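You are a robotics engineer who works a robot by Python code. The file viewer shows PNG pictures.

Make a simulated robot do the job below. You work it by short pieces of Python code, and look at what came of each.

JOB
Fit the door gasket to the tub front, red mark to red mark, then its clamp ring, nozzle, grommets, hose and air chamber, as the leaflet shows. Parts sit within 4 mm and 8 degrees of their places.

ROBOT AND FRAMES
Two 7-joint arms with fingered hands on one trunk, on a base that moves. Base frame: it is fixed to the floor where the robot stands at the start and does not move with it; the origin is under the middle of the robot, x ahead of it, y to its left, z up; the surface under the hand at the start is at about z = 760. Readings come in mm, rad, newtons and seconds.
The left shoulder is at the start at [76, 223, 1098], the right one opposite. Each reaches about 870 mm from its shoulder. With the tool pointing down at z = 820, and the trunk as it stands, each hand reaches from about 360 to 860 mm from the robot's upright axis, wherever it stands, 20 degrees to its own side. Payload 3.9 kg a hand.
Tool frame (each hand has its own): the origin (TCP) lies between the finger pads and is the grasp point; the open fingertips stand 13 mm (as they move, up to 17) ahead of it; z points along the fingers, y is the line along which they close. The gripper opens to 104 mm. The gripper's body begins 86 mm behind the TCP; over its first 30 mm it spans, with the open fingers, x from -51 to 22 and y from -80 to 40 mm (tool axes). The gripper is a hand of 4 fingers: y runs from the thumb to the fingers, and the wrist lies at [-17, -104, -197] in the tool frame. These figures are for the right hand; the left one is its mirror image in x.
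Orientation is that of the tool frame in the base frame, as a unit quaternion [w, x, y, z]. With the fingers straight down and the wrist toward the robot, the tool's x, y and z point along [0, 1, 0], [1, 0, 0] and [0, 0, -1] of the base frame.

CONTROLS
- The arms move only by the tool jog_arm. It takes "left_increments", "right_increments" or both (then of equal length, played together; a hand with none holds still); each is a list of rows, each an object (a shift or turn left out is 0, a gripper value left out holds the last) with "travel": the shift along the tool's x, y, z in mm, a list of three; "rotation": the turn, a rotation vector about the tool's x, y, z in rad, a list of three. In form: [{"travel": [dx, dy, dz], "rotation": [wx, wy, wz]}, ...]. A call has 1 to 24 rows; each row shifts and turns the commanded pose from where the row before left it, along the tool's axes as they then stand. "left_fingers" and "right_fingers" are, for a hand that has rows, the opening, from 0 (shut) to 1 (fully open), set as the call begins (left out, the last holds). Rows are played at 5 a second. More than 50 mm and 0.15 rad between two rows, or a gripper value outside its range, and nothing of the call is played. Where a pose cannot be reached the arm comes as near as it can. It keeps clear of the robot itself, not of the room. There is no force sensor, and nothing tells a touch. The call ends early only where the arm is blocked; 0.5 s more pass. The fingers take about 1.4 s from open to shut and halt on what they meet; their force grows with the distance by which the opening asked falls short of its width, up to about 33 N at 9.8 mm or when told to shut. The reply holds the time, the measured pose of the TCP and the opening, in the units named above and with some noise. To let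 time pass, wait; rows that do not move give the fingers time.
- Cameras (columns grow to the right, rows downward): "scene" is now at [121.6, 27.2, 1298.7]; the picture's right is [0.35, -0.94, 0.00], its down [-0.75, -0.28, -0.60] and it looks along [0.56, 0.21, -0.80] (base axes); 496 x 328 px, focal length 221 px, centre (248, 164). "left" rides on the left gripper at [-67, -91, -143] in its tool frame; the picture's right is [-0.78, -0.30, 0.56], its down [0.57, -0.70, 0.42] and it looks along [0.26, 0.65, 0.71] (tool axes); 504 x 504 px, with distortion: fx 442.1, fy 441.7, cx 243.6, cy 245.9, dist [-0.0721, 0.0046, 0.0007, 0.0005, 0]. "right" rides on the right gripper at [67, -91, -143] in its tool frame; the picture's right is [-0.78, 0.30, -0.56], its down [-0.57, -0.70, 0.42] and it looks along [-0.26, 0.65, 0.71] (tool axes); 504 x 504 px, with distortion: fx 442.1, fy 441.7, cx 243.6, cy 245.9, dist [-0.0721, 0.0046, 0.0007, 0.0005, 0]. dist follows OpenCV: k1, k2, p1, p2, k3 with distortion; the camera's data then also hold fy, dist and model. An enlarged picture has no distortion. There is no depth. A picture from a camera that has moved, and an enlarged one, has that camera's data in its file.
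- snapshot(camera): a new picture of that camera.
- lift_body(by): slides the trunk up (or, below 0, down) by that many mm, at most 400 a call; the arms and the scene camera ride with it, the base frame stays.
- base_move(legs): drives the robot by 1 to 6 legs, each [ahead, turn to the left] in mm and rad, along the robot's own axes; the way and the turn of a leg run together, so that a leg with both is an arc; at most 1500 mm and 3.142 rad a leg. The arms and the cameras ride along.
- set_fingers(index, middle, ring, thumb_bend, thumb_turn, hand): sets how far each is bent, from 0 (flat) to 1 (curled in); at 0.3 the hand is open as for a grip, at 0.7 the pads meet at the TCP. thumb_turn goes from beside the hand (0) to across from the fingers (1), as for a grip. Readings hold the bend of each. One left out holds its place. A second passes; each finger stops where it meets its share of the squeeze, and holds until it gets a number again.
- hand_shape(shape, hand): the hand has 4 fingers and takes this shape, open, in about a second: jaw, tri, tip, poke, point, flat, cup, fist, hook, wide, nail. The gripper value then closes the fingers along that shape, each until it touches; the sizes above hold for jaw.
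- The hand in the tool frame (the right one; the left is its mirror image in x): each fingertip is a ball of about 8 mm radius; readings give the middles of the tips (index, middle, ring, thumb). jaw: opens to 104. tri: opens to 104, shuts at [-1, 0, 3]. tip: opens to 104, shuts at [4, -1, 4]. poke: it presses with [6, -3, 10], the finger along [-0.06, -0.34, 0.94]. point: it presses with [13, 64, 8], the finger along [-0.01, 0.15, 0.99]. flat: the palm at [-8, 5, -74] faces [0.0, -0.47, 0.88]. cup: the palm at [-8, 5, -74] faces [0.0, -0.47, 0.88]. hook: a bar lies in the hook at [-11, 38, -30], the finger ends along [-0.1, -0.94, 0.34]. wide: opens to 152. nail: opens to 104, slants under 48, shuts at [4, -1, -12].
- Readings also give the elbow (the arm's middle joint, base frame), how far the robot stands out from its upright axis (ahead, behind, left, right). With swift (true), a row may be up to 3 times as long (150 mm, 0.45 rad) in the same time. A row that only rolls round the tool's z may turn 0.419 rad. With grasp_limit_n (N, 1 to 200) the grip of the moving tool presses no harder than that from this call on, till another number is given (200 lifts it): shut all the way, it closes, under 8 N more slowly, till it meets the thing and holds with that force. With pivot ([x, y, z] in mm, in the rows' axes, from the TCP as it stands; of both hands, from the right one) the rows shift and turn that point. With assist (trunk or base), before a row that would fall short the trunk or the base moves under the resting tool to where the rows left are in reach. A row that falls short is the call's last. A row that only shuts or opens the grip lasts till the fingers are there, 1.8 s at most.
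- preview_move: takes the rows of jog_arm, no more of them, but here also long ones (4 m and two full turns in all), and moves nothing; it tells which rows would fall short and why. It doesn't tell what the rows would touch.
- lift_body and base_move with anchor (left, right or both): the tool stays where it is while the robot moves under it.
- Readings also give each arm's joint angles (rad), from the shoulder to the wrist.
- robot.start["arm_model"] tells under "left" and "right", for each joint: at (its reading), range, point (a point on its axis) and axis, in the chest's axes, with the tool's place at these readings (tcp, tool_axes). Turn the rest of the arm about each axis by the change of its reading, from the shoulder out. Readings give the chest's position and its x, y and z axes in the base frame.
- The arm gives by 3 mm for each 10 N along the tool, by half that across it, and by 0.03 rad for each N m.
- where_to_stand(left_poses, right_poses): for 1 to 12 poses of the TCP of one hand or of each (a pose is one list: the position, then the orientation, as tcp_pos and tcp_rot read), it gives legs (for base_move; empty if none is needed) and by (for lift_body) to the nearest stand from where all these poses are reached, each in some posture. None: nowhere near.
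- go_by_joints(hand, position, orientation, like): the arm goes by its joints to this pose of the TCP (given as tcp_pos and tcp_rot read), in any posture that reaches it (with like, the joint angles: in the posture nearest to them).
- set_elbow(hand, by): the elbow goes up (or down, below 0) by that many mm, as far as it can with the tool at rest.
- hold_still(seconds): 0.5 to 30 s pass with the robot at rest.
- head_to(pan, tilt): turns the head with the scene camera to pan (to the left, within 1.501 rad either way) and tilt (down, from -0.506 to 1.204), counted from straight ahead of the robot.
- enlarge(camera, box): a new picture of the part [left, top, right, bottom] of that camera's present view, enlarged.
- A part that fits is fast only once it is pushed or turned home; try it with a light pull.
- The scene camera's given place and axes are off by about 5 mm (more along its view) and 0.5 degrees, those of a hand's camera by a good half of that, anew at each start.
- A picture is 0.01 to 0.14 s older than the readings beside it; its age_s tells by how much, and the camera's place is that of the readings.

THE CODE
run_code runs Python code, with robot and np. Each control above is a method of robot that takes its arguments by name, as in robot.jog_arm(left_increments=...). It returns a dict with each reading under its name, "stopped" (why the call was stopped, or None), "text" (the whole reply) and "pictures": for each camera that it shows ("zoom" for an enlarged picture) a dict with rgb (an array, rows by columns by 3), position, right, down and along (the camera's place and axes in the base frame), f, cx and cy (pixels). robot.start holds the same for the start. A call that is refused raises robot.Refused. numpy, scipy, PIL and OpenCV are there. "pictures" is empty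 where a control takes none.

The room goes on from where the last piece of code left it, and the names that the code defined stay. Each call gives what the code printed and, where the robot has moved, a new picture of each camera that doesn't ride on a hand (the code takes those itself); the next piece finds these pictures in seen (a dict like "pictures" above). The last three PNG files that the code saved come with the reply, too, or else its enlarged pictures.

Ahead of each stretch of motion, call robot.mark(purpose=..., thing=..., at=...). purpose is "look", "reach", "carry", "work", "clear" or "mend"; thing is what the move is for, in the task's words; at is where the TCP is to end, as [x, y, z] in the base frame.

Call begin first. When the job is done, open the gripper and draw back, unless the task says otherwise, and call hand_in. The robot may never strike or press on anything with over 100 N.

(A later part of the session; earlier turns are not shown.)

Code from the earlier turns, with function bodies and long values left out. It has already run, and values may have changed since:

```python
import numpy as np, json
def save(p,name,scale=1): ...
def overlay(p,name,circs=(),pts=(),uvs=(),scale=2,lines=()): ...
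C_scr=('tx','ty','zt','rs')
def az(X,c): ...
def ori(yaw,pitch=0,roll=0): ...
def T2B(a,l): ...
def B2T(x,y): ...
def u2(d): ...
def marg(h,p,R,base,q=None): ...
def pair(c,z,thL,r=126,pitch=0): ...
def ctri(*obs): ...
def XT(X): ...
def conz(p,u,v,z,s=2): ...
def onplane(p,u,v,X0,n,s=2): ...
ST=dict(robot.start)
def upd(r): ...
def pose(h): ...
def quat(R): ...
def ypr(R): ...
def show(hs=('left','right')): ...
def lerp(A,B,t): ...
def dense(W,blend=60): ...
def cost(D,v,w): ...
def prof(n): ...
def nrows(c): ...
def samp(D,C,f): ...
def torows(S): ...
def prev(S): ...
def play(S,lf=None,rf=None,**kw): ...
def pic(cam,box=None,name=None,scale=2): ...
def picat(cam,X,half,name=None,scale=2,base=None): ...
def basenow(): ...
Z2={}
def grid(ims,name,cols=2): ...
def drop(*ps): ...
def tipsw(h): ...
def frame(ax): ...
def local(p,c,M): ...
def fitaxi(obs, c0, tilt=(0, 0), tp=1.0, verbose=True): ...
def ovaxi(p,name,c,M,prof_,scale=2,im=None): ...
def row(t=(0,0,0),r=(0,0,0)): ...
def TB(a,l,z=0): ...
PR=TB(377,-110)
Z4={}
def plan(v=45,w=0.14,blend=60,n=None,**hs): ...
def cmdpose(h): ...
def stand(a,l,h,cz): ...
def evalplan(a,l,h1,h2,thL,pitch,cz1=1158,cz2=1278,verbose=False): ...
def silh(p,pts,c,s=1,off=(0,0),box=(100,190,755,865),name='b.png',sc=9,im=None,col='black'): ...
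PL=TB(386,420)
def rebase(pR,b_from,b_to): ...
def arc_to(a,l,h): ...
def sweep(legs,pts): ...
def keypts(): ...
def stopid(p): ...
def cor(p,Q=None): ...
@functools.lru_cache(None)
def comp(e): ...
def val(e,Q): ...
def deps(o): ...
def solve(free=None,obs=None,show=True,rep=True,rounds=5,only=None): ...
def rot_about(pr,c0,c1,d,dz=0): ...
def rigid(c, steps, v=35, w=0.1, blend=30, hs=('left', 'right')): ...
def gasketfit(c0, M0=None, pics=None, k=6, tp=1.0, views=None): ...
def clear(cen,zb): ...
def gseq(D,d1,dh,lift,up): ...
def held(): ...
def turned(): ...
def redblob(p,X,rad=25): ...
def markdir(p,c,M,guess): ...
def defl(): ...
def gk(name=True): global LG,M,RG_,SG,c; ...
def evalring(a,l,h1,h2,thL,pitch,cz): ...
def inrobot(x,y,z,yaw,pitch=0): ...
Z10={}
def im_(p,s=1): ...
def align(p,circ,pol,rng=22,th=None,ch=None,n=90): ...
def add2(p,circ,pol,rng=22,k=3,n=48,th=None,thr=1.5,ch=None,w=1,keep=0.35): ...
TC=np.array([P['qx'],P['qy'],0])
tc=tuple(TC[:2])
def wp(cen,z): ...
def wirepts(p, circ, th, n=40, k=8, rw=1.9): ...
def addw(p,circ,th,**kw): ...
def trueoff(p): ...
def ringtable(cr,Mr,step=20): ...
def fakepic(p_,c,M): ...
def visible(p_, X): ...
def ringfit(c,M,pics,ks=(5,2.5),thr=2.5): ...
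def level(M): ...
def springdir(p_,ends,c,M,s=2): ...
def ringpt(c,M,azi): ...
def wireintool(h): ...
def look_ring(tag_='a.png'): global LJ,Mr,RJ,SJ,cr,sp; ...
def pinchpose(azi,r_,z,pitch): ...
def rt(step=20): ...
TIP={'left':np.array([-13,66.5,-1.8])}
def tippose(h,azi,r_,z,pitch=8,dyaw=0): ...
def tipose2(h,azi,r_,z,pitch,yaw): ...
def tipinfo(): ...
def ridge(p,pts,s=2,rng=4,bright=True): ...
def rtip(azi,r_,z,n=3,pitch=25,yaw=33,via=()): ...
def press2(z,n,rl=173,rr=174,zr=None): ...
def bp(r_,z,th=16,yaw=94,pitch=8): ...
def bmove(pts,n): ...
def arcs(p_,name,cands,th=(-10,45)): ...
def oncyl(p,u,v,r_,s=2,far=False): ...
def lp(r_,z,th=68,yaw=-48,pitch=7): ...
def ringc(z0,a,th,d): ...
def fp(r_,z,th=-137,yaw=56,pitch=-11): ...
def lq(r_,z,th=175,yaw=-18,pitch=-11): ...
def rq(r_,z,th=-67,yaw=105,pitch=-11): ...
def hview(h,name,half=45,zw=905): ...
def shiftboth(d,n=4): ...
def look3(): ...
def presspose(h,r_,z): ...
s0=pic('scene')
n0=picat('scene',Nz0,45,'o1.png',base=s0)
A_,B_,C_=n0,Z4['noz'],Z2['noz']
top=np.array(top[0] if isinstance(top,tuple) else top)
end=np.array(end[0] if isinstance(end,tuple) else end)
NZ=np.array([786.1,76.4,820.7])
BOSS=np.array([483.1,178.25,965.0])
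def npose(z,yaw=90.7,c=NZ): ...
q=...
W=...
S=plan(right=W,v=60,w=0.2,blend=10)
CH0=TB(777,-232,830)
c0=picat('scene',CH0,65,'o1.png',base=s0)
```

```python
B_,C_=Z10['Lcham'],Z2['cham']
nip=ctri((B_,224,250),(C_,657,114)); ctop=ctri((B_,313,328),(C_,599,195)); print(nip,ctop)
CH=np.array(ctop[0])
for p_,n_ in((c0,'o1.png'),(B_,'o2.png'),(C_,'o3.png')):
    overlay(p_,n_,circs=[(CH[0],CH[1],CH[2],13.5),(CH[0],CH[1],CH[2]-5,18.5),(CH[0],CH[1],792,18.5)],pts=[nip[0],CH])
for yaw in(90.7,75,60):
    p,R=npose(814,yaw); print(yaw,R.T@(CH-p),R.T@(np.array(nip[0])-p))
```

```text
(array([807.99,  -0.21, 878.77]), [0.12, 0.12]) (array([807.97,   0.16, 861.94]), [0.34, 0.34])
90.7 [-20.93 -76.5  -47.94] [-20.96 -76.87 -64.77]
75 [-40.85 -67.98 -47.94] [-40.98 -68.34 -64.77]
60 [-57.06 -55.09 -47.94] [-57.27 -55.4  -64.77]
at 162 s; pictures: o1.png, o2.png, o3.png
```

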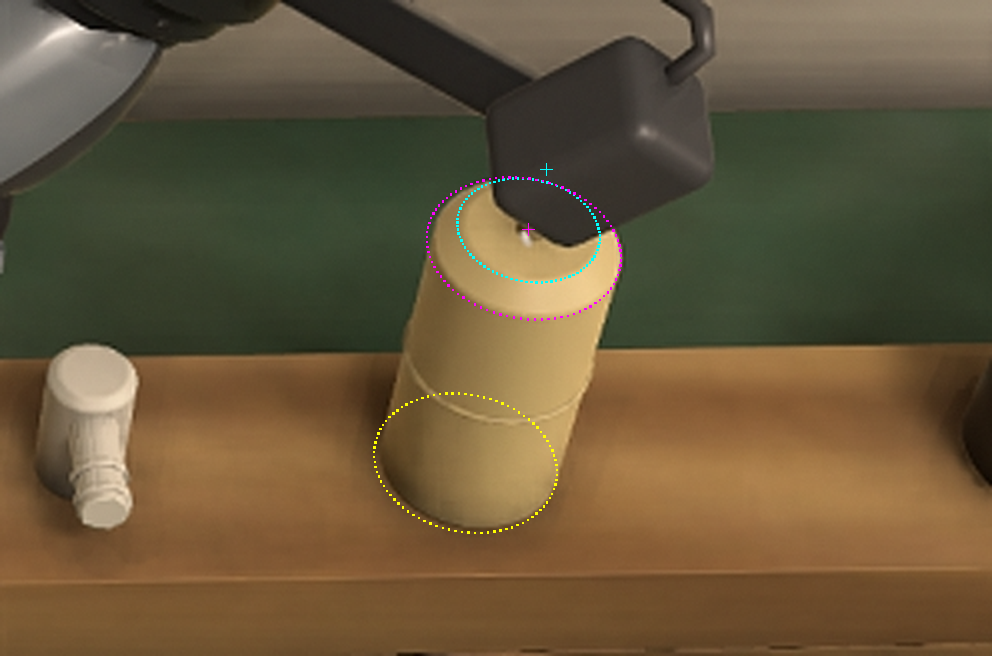

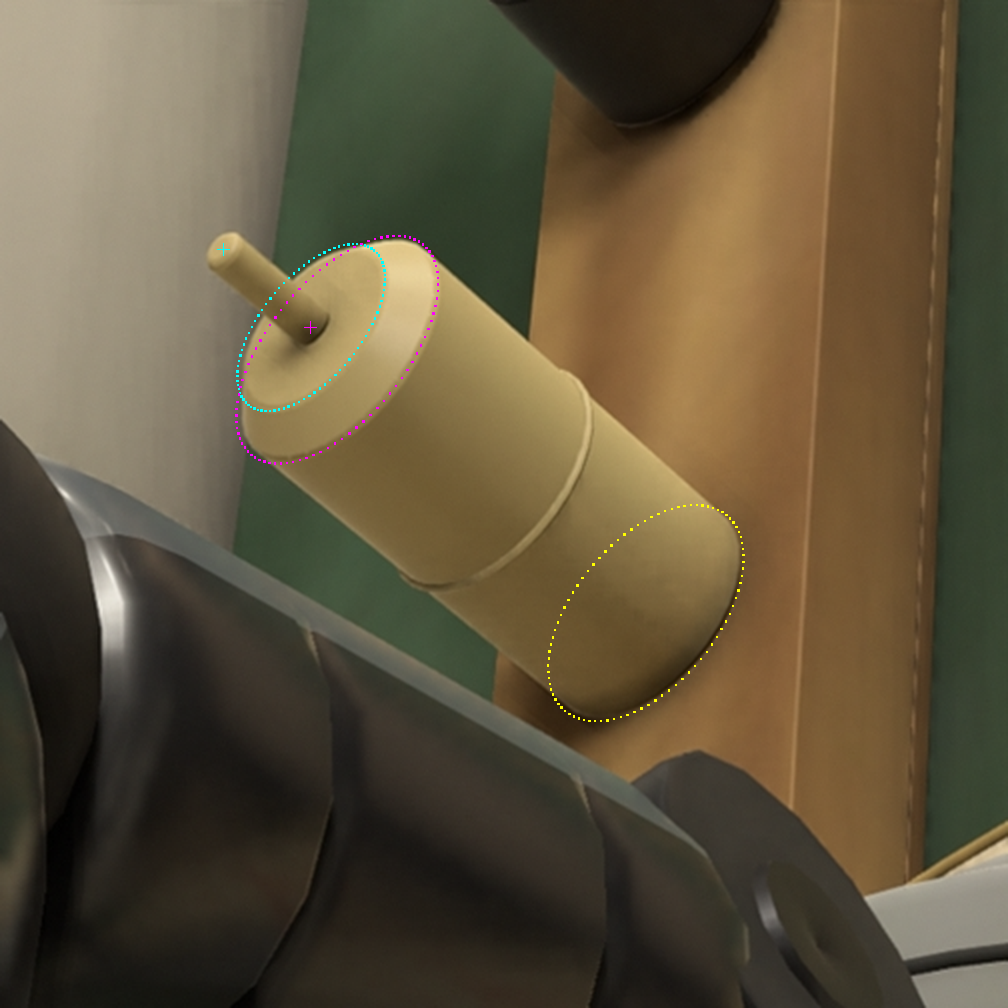

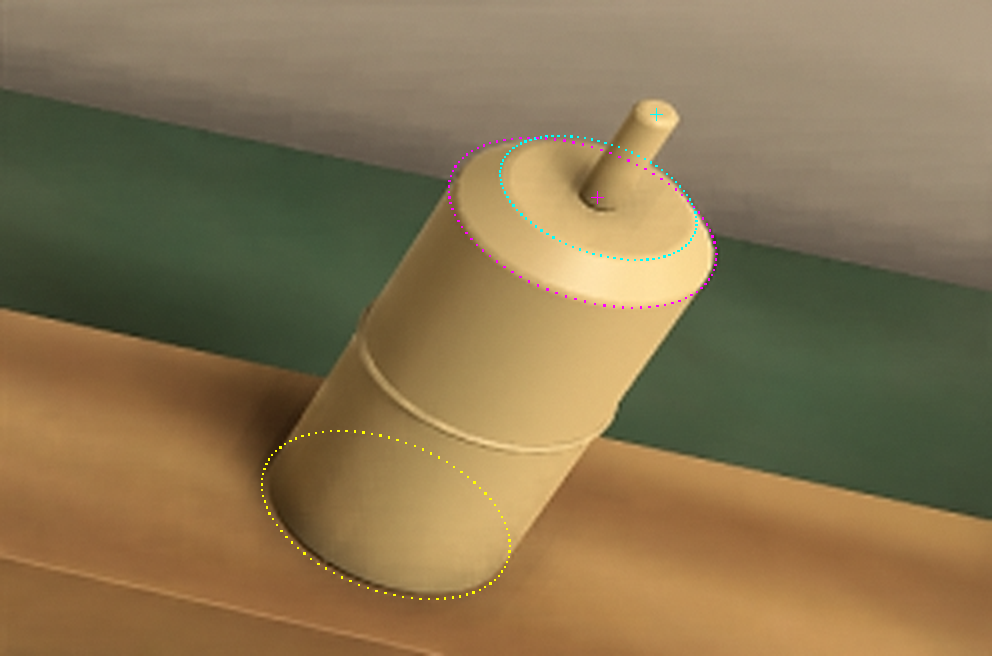

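```python
def lt(th,r_=180.5,z=895): return tipose2('left',th,r_,z,8,-40)
WL=[presspose('left',180,922),tipose2('left',148,190,935,5,-48),lt(175,184,922),lt(179.5,181,896)]
WR=[presspose('right',181,922),(np.array([745,85,925.]),ori(97,1)),npose(892,86)]
print([round(marg('left',*w,basenow())[0],2) for w in WL+[lt(184.6)]])
S=plan(left=WL,right=WR,v=42,w=0.14,blend=22)
r=prev(S)
for h in S:
  for s in S[h]: X=s[0]+s[1]@TIP[h]; print(np.round(az(X,tc),0),round(X[2]),end=' | ')
  print()
```

```text
[0.67, 0.48, 0.14, 0.16, 0.13]
9 rows: every row is in reach
left fingertips at the last pose, as now bent (base frame): [[348.0, 325.0, 896.0], [317.0, 383.0, 961.0], [327.0, 399.0, 966.0], [323.0, 339.0, 927.0]]
right fingertips at the last pose, as now bent (base frame): [[777.0, 140.0, 892.0], [797.0, 69.0, 948.0], [815.0, 65.0, 953.0], [770.0, 108.0, 918.0]]
[120. 175.] 886 | [120. 176.] 893 | [121. 179.] 915 | [131. 178.] 927 | [142. 183.] 932 | [152. 186.] 933 | [163. 181.] 928 | [174. 183.] 920 | [178. 182.] 903 | [180. 181.] 896 | 
[-60. 174.] 886 | [-60. 175.] 891 | [-60. 179.] 908 | [-55. 197.] 922 | [-49. 219.] 923 | [-45. 242.] 924 | [-42. 266.] 919 | [-39. 289.] 905 | [-37. 303.] 896 | [-36. 308.] 892 |
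at 162 s; pictures: scene
```

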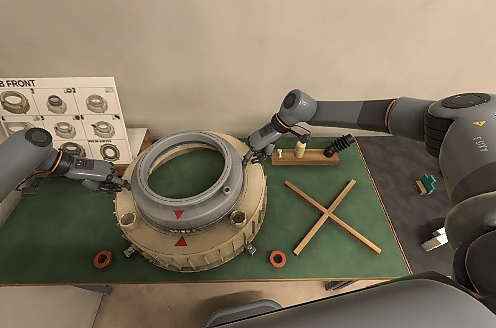

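```python
robot.mark(purpose='work',thing='clamp ring: try that it is fast',at=[float(x) for x in WL[-1][0]])
play(S); tipinfo()
spA=picat('scene',TC+170*u2(-166)+[0,0,890],45)
S=plan(left=[lt(184.8)],n=3); play(S); tipinfo()
spB=picat('scene',TC+170*u2(-166)+[0,0,890],45)
overlay(spA,'o1.png',circs=[(TC[0],TC[1],889,168.5),C_scr]); overlay(spB,'o2.png',circs=[(TC[0],TC[1],889,168.5),C_scr])
zl=hview('left','o3.png',half=45,zw=890)
```

```text
left at [308.8 375.6 903. ] miss [-0.43  0.65 -1.34] rot miss deg [-0.15 -0.01  0.06] w 0.0 q [-0.023, 1.456, -0.552, 2.375, 1.244, -0.792, -0.368]
right at [784.9  74.7 893. ] miss [-1.2 -1.7  1. ] rot miss deg [ 0.    0.11 -0.01] w 96.1 q [1.045, 0.956, -1.538, 0.911, -0.632, 0.75, 1.74]
left index [-12.9  62.7   0.9] az,r [179.1 182.1] z 893.5 meas-cmd [-0.57  0.89 -1.42]
right index [12.8 61.7  0.5] az,r [-37.  308.6] z 892.5 meas-cmd [-0.91 -1.87  1.07]
left at [310.2 358.9 903.9] miss [-0.16  0.63  0.56] rot miss deg [-0.05  0.04  0.05] w 96.0 q [-0.019, 1.422, -0.578, 2.405, 1.164, -0.813, -0.304]
left index [-12.2  60.8   1.1] az,r [-176.2  182.1] z 894.4 meas-cmd [-0.    0.65  0.73]
right index [12.8 61.7  0.5] az,r [-37.  308.3] z 892.4 meas-cmd [-0.91 -1.47  0.97]
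at 166 s; pictures: scene, o1.png, o2.png, o3.png
```

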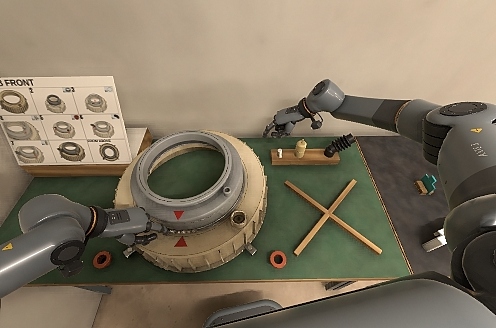

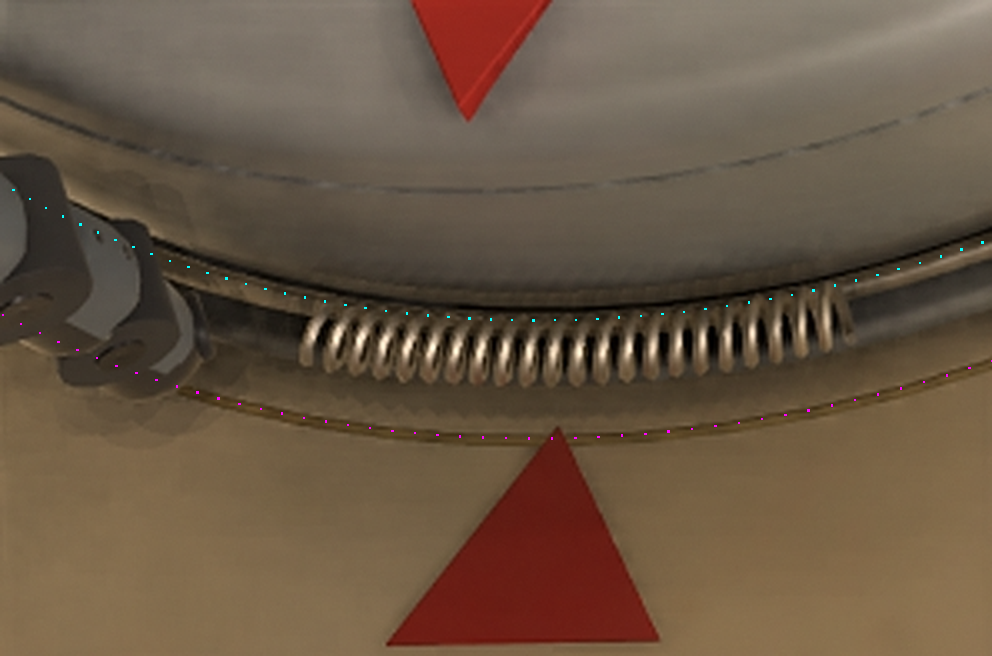

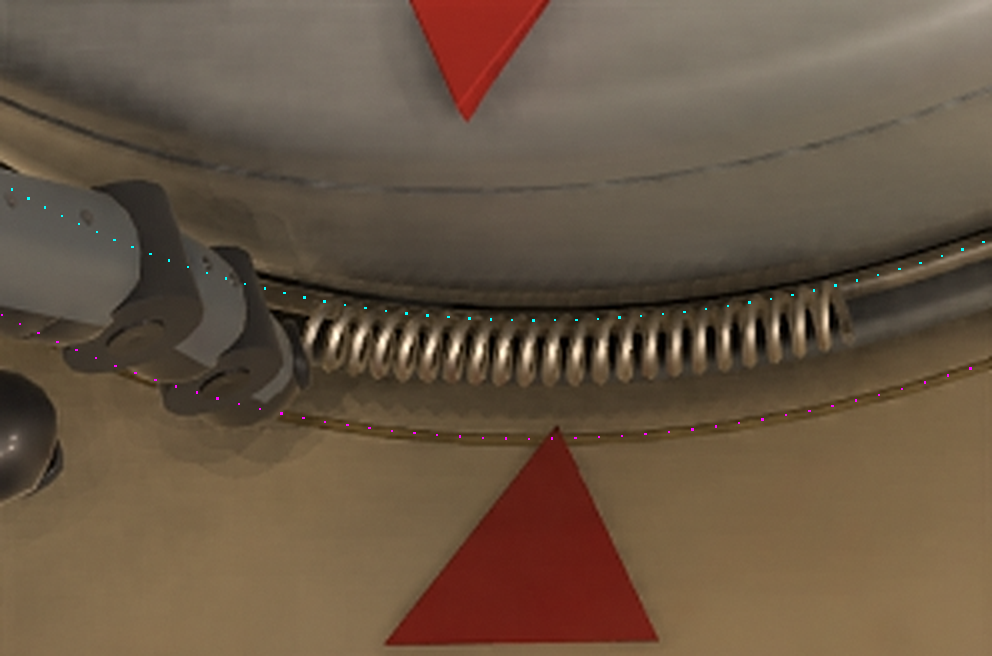

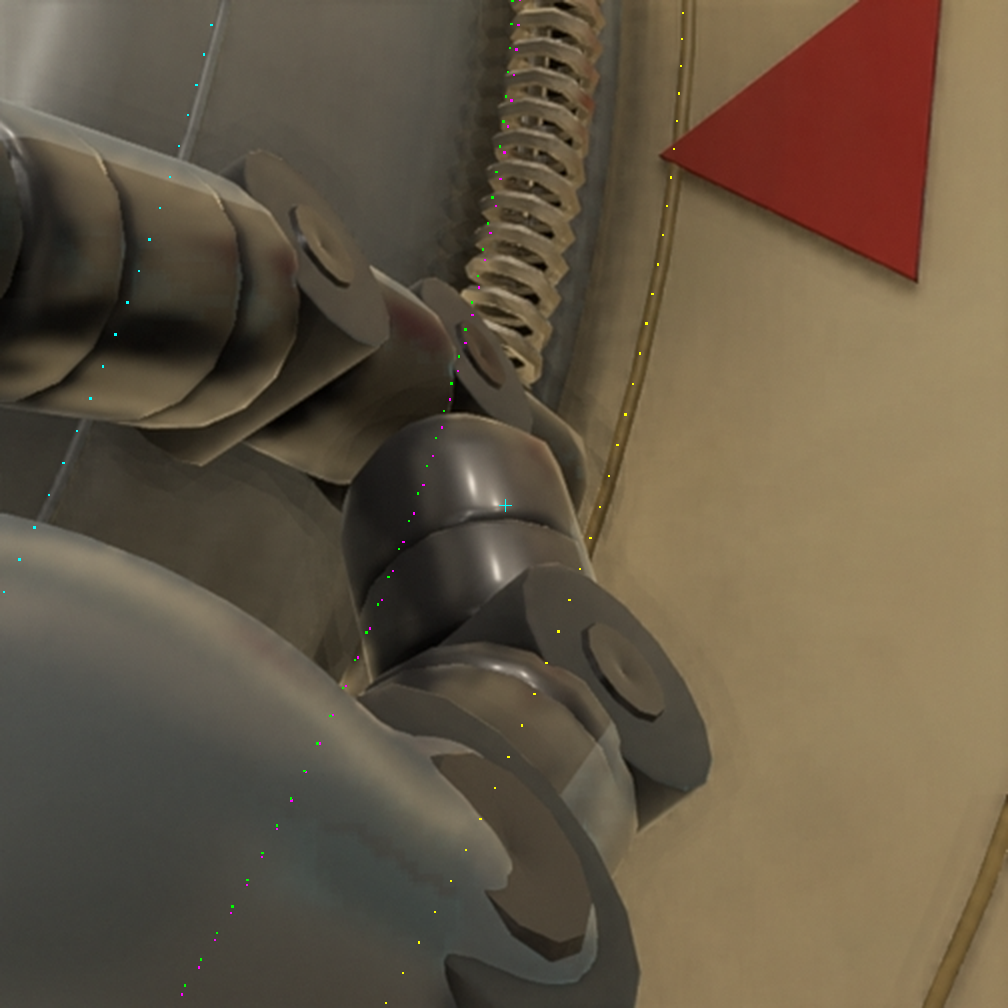

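```python
S=plan(left=[lt(186.1,179.5)],n=2); play(S); tipinfo()
spC=picat('scene',TC+170*u2(-166)+[0,0,890],45)
overlay(spC,'o2.png',circs=[(TC[0],TC[1],889,168.5),C_scr])
```

```text
left at [310.7 355.8 904. ] miss [-1.04  1.5   0.66] rot miss deg [-0.2  -0.16  0.05] w 96.0 q [-0.017, 1.414, -0.583, 2.407, 1.152, -0.817, -0.297]
left index [-12.3  58.9   1.1] az,r [-175.6  183.2] z 895.0 meas-cmd [-1.19  1.31  0.69]
right index [12.8 61.7  0.5] az,r [-36.9 306.7] z 890.2 meas-cmd [-1.91 -0.27 -1.13]
at 167 s; pictures: scene, o2.png
```

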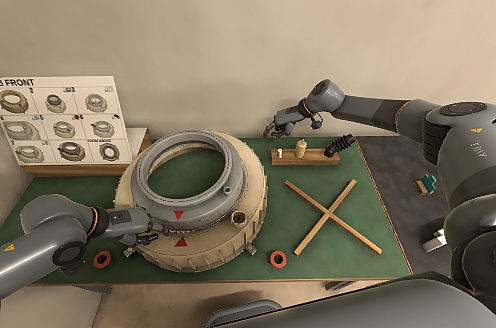

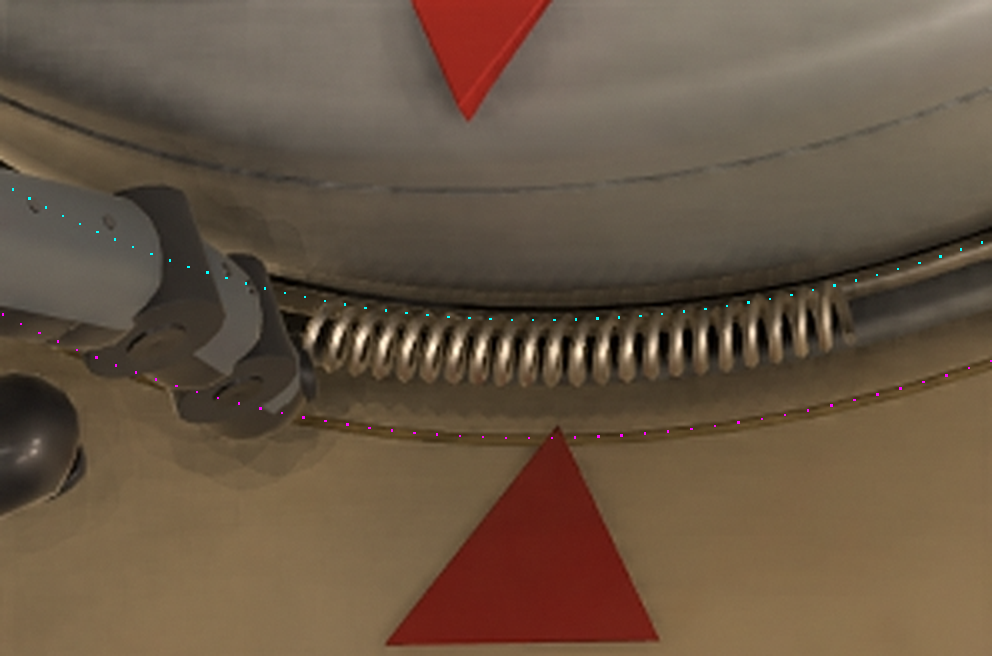

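```python
robot.mark(purpose='reach',thing='nozzle',at=[786.1,76.4,814.0])
upd(robot.hand_shape(shape='tri',hand='right')); print(np.array(ST['right_fingertips']),ST['right_gripper_width']); show()
r0=pic('right',name='o1.png'); s0=pic('scene')
nr=picat('right',NZ-[0,0,12],40,base=r0)
NP=[(0,6.7),(-2.3,9),(-29,9)]
def nov(p_,name,top,yawsp,M=np.eye(3),extra=()):
    im=overlay(p_,None,pts=[top+M@(29.5*u2(yawsp)+[0,0,-7.9])]+list(extra)); ovaxi(p_,name,top,M,NP,im=im)
nov(nr,'o2.png',NZ,-162.3)
hs_=picat('scene',pose('right')[0]+[0,-30,10],90,'o3.png',base=s0)
```

```text
[[ 11.9  58.2   2.4]
 [-11.3  51.    4.4]
 [-29.6  -7.1 -55.3]
 [  2.8 -51.7   2.9]] 92.4
left [309.8 357.7 902.6] ypr [-40.21   7.85  -0.02] w 0.0 q [-0.016, 1.414, -0.585, 2.405, 1.157, -0.82, -0.3] elbow [-62.6, 490.7, 1223.9]
right [783.4  76.5 891.2] ypr [86.1   0.11 -0.  ] w 92.4 q [1.045, 0.955, -1.538, 0.911, -0.632, 0.75, 1.74] elbow [539.5, -221.4, 1225.3]
base [86.8, -3.4, 0.477] chest [86.8, -0.9, 1286.7] t 167.9
at 169 s; pictures: scene, o1.png, o2.png, o3.png
```

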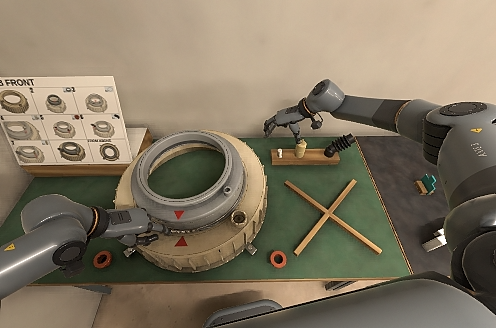

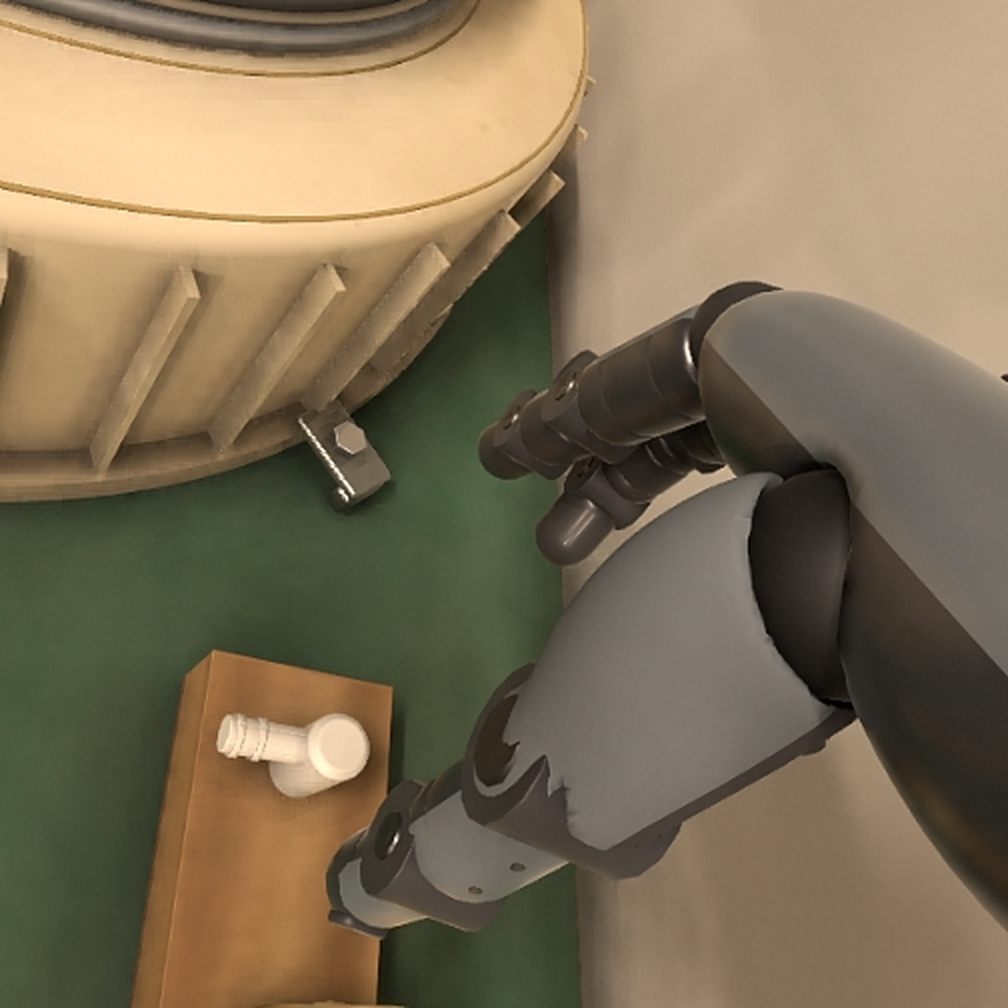

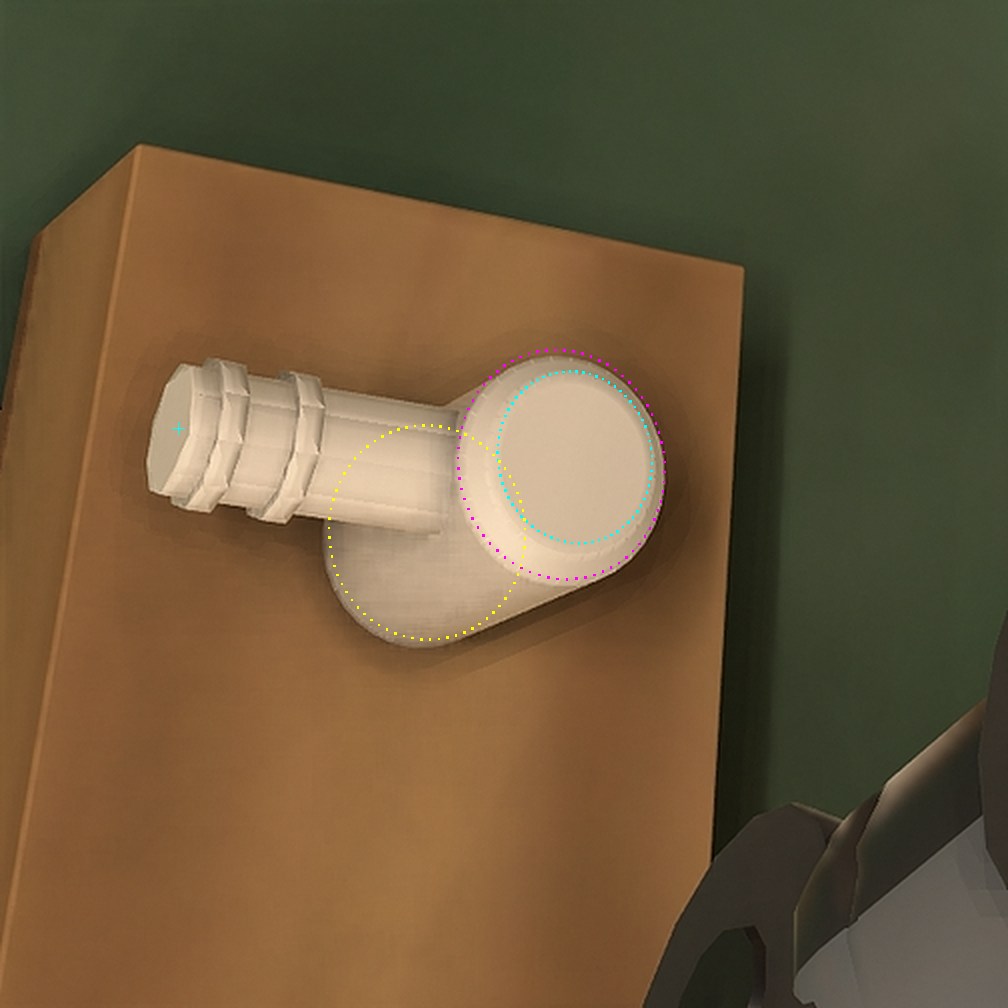

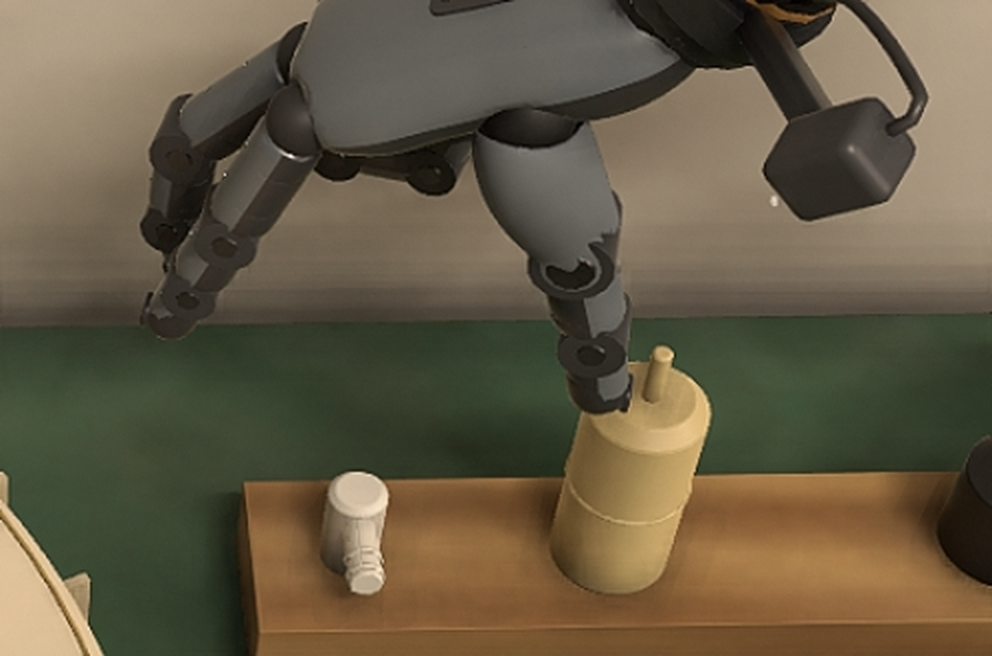

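```python
NZ=np.array([786.2,76.2,820.7]); Rn=ori(88,0); gn=np.array([NZ[0],NZ[1],814.3])-Rn@[-1,1.5,0]
offR=np.array([-1.2,-0.8,0.2])
print(PL,PR)
WL=[lt(180,192,915),(np.array([285,400,938.]),ori(-15,4)),(np.array([255,492,915.]),ori(28,0)),(np.array([251.1,510.6,850.]),ori(40,0))]
WR=[(gn-offR+[0,0,45],Rn),(gn-offR,Rn)]
S=plan(left=WL,right=WR,v=42,w=0.14,blend=22)
r=prev(S)
for s in S['left']: X=s[0]+s[1]@TIP['left']; print(np.round(az(X,tc),0),round(X[2]),end=' | ')
```

```text
[249.03 513.21   0.  ] [392.71   2.97   0.  ]
13 rows: every row is in reach
left fingertips at the last pose, as now bent (base frame): [[307.0, 541.0, 850.0], [238.0, 515.0, 906.0], [224.0, 527.0, 911.0], [285.0, 516.0, 877.0]]
right fingertips at the last pose, as now bent (base frame): [[776.0, 134.0, 811.0], [799.0, 135.0, 810.0], [815.0, 67.0, 868.0], [784.0, 15.0, 813.0]]
[-174.  179.] 895 | [-176.  182.] 900 | [179. 189.] 914 | [174. 190.] 923 | [169. 191.] 928 | [164. 196.] 931 | [158. 205.] 930 | [152. 219.] 926 | [147. 237.] 923 | [143. 257.] 920 | [139. 278.] 912 | [137. 297.] 883 | [136. 308.] 859 | [135. 311.] 850 |
at 172 s; pictures: scene
```

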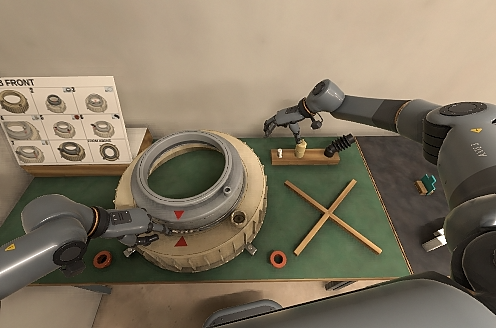

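```python
play(S,rf=0.36); defl(); print(np.array(ST['right_fingertips']))
p,R=pose('right'); print('nozzle axis in tool',R.T@(NZ-p))
r0=pic('right'); s0=pic('scene')
nr=picat('right',NZ-[0,0,12],45,base=r0); nov(nr,'o2.png',NZ,-162.3)
ns=picat('scene',NZ+[0,-15,5],60,base=s0); nov(ns,'o3.png',NZ,-162.3)
```

```text
left at [251.8 510.4 850.4] miss [ 0.7 -0.2  0.4] rot miss deg [-0.15 -0.06  0.05] w 0.0 q [-0.609, 0.892, -0.175, 2.171, 0.145, -0.813, 0.878]
right at [786.   75.2 812.7] miss [-0.35 -0.34 -1.4 ] rot miss deg [0.12 0.23 0.05] w 36.8 q [0.934, 0.695, -1.508, 0.529, -0.527, 0.826, 1.492]
left meas-cmd [ 1.15 -0.45  0.42] rot [-0.14 -0.05  0.08] z 850.4 tips [ 62.9  -0.5  -6.6 -56.1 -10.1 -60.8  29.7 -27. ]
right meas-cmd [ 0.02  0.05 -1.28] rot [0.09 0.22 0.06] z 812.7 tips [ 26.5   3.9  26.7   4.1  -7.  -54.2 -28.3   3.3]
[[  9.3  26.5   3.9]
 [-11.2  26.7   4.1]
 [-30.2  -7.  -54.2]
 [  0.8 -28.3   3.3]]
nozzle axis in tool [-0.13  1.02 -8.  ]
at 177 s; pictures: scene, o2.png, o3.png
```

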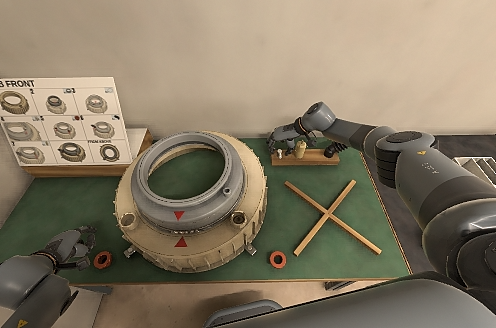

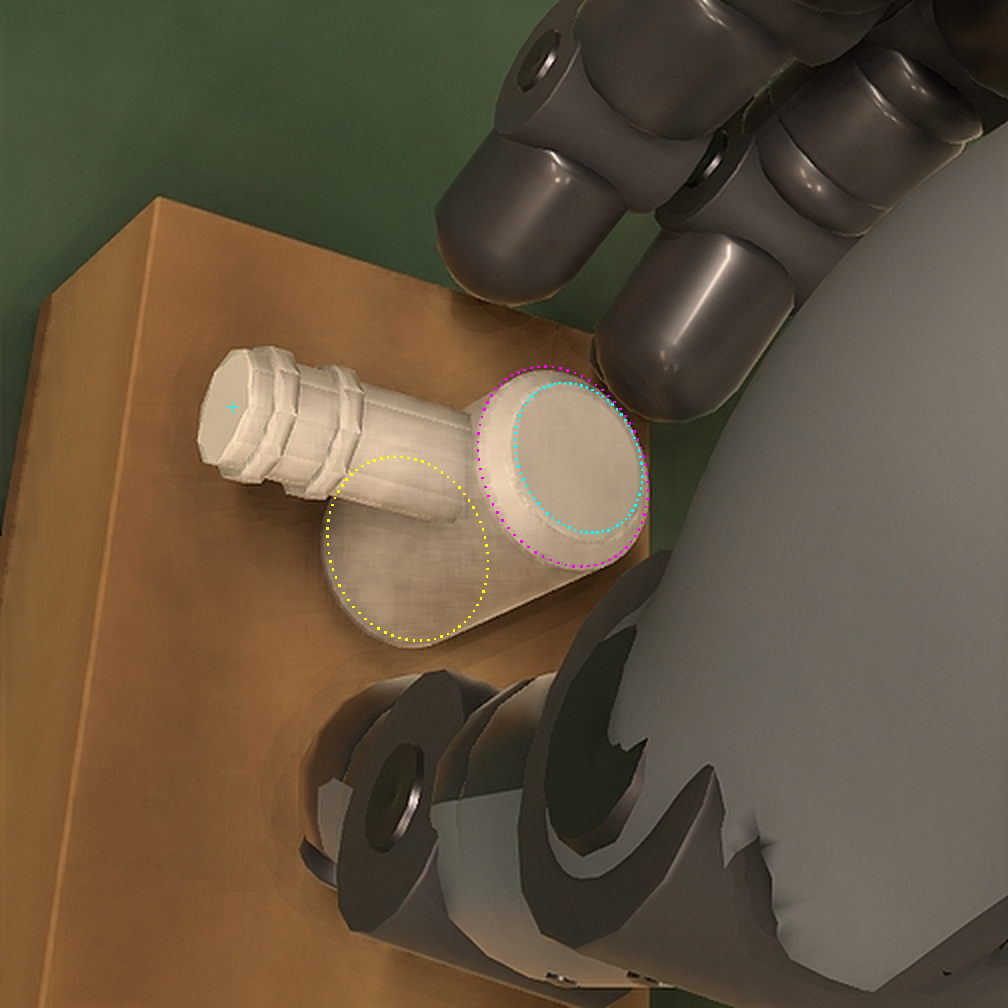

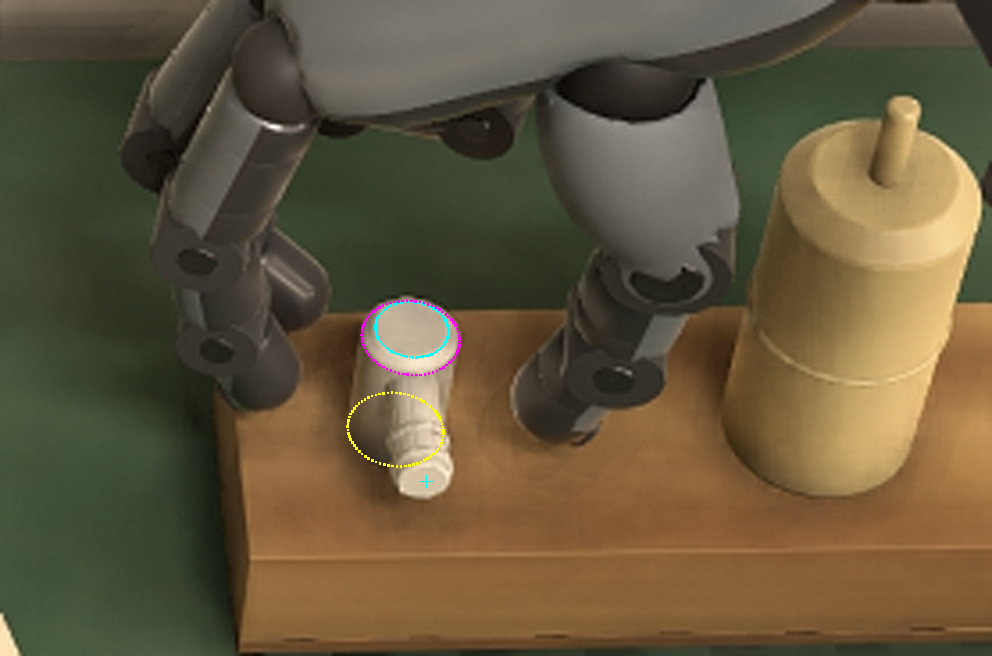

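```python
p,R=cmdpose('right')
r=upd(robot.jog_arm(right_increments=[row([-0.5,0,-4.3]),row(),row(),row(),row()],right_fingers=0.0,grasp_limit_n=20))
print(r['stopped'],ST['right_gripper_width']); defl(); print(np.array(ST['right_fingertips']))
p,R=pose('right'); print('nozzle axis in tool',R.T@(NZ-p))
r0=pic('right'); s0=pic('scene')
nr=picat('right',NZ-[0,0,12],45,base=r0); nov(nr,'o2.png',NZ,-162.3)
ns=picat('scene',NZ+[0,-15,5],60,base=s0); nov(ns,'o3.png',NZ,-162.3)
```

```text
None 10.1
left meas-cmd [ 1.15 -0.15  0.62] rot [-0.08 -0.2   0.08] z 850.6 tips [ 62.9  -0.5  -6.6 -56.1 -10.1 -60.8  29.7 -27. ]
right meas-cmd [ 0.19 -0.33 -1.49] rot [0.1  0.21 0.05] z 817.1 tips [  9.8   4.5   9.1   3.7  -6.6 -55.  -15.2   2.3]
[[  7.7   9.8   4.5]
 [-11.6   9.1   3.7]
 [-30.2  -6.6 -55. ]
 [  0.1 -15.2   2.3]]
nozzle axis in tool [ 0.07  1.71 -3.6 ]
at 178 s; pictures: scene, o2.png, o3.png
```

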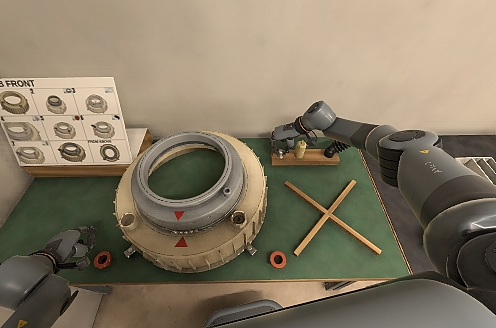

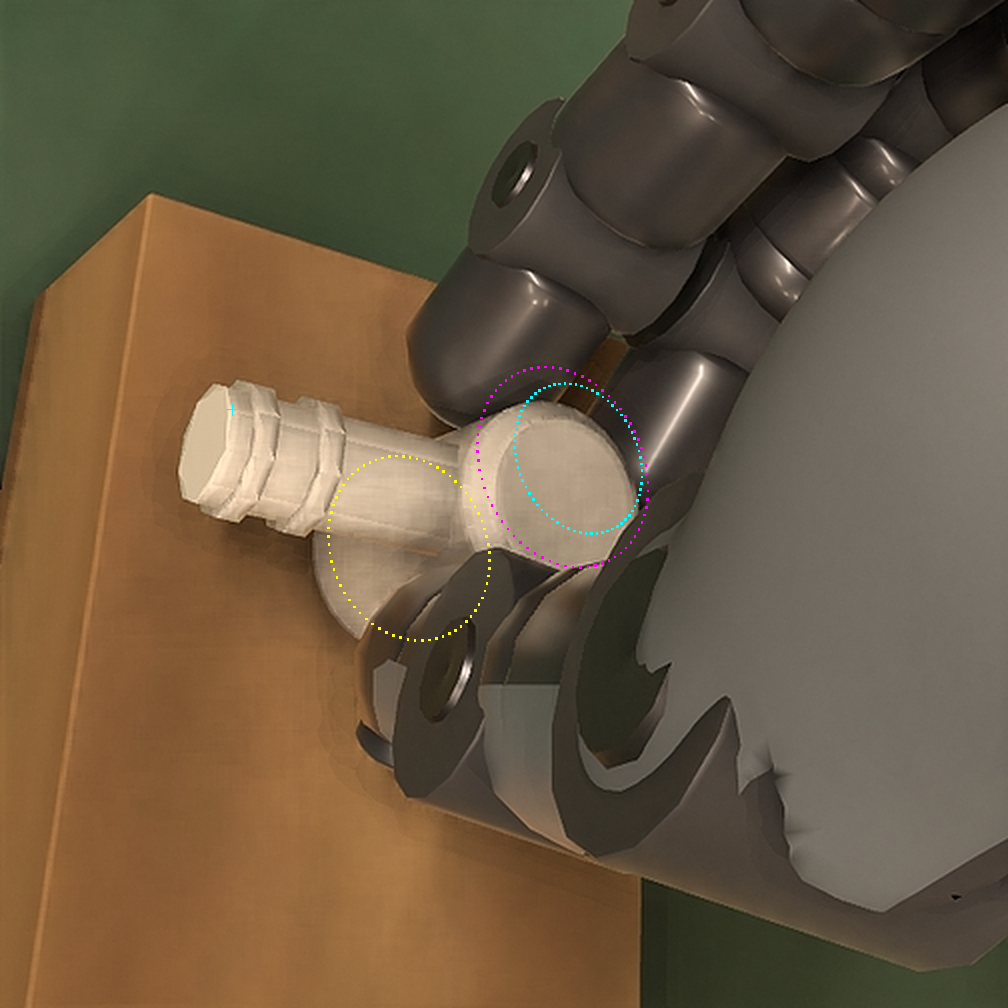

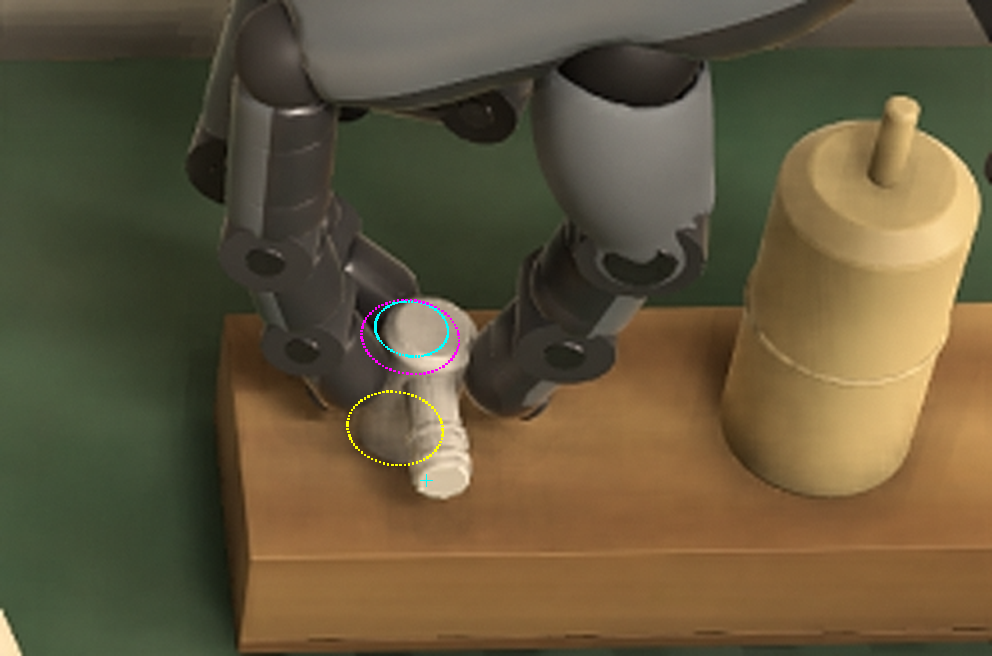

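```python
robot.mark(purpose='carry',thing='nozzle',at=[483.1,178.3,990.0])
r=upd(robot.jog_arm(right_increments=[row([0,2.5,-1]),row([0,0,-6]),row([0,0,-11]),row([0,0,-16]),row([0,0,-14]),row([0,0,-6])]))
print(r['stopped'],ST['right_gripper_width']); defl(); print(np.array(ST['right_fingertips']))
p,R=pose('right'); Ng=p+R@[-1,-1,-3.6]
r0=pic('right'); s0=pic('scene')
nr=picat('right',Ng-[0,0,25],45,base=r0); nov(nr,'o2.png',Ng,-162.3)
ns=picat('scene',Ng-[0,0,25],45,base=s0); nov(ns,'o3.png',Ng,-162.3)
hl=picat('scene',NZ-[0,0,30],30,'o1.png',base=s0)
```

```text
None 8.4
left meas-cmd [ 1.35 -0.15  0.72] rot [-0.08 -0.2   0.08] z 850.7 tips [ 62.9  -0.5  -6.6 -56.1 -10.1 -60.8  29.7 -27. ]
right meas-cmd [-0.6  -0.14 -1.15] rot [0.1  0.21 0.06] z 871.5 tips [  9.8   4.5   9.1   3.7  -4.1 -64.9 -15.2   2.3]
[[  7.7   9.8   4.5]
 [-11.6   9.1   3.7]
 [-29.8  -4.1 -64.9]
 [  0.1 -15.2   2.3]]
at 180 s; pictures: scene, o2.png, o3.png, o1.png
```

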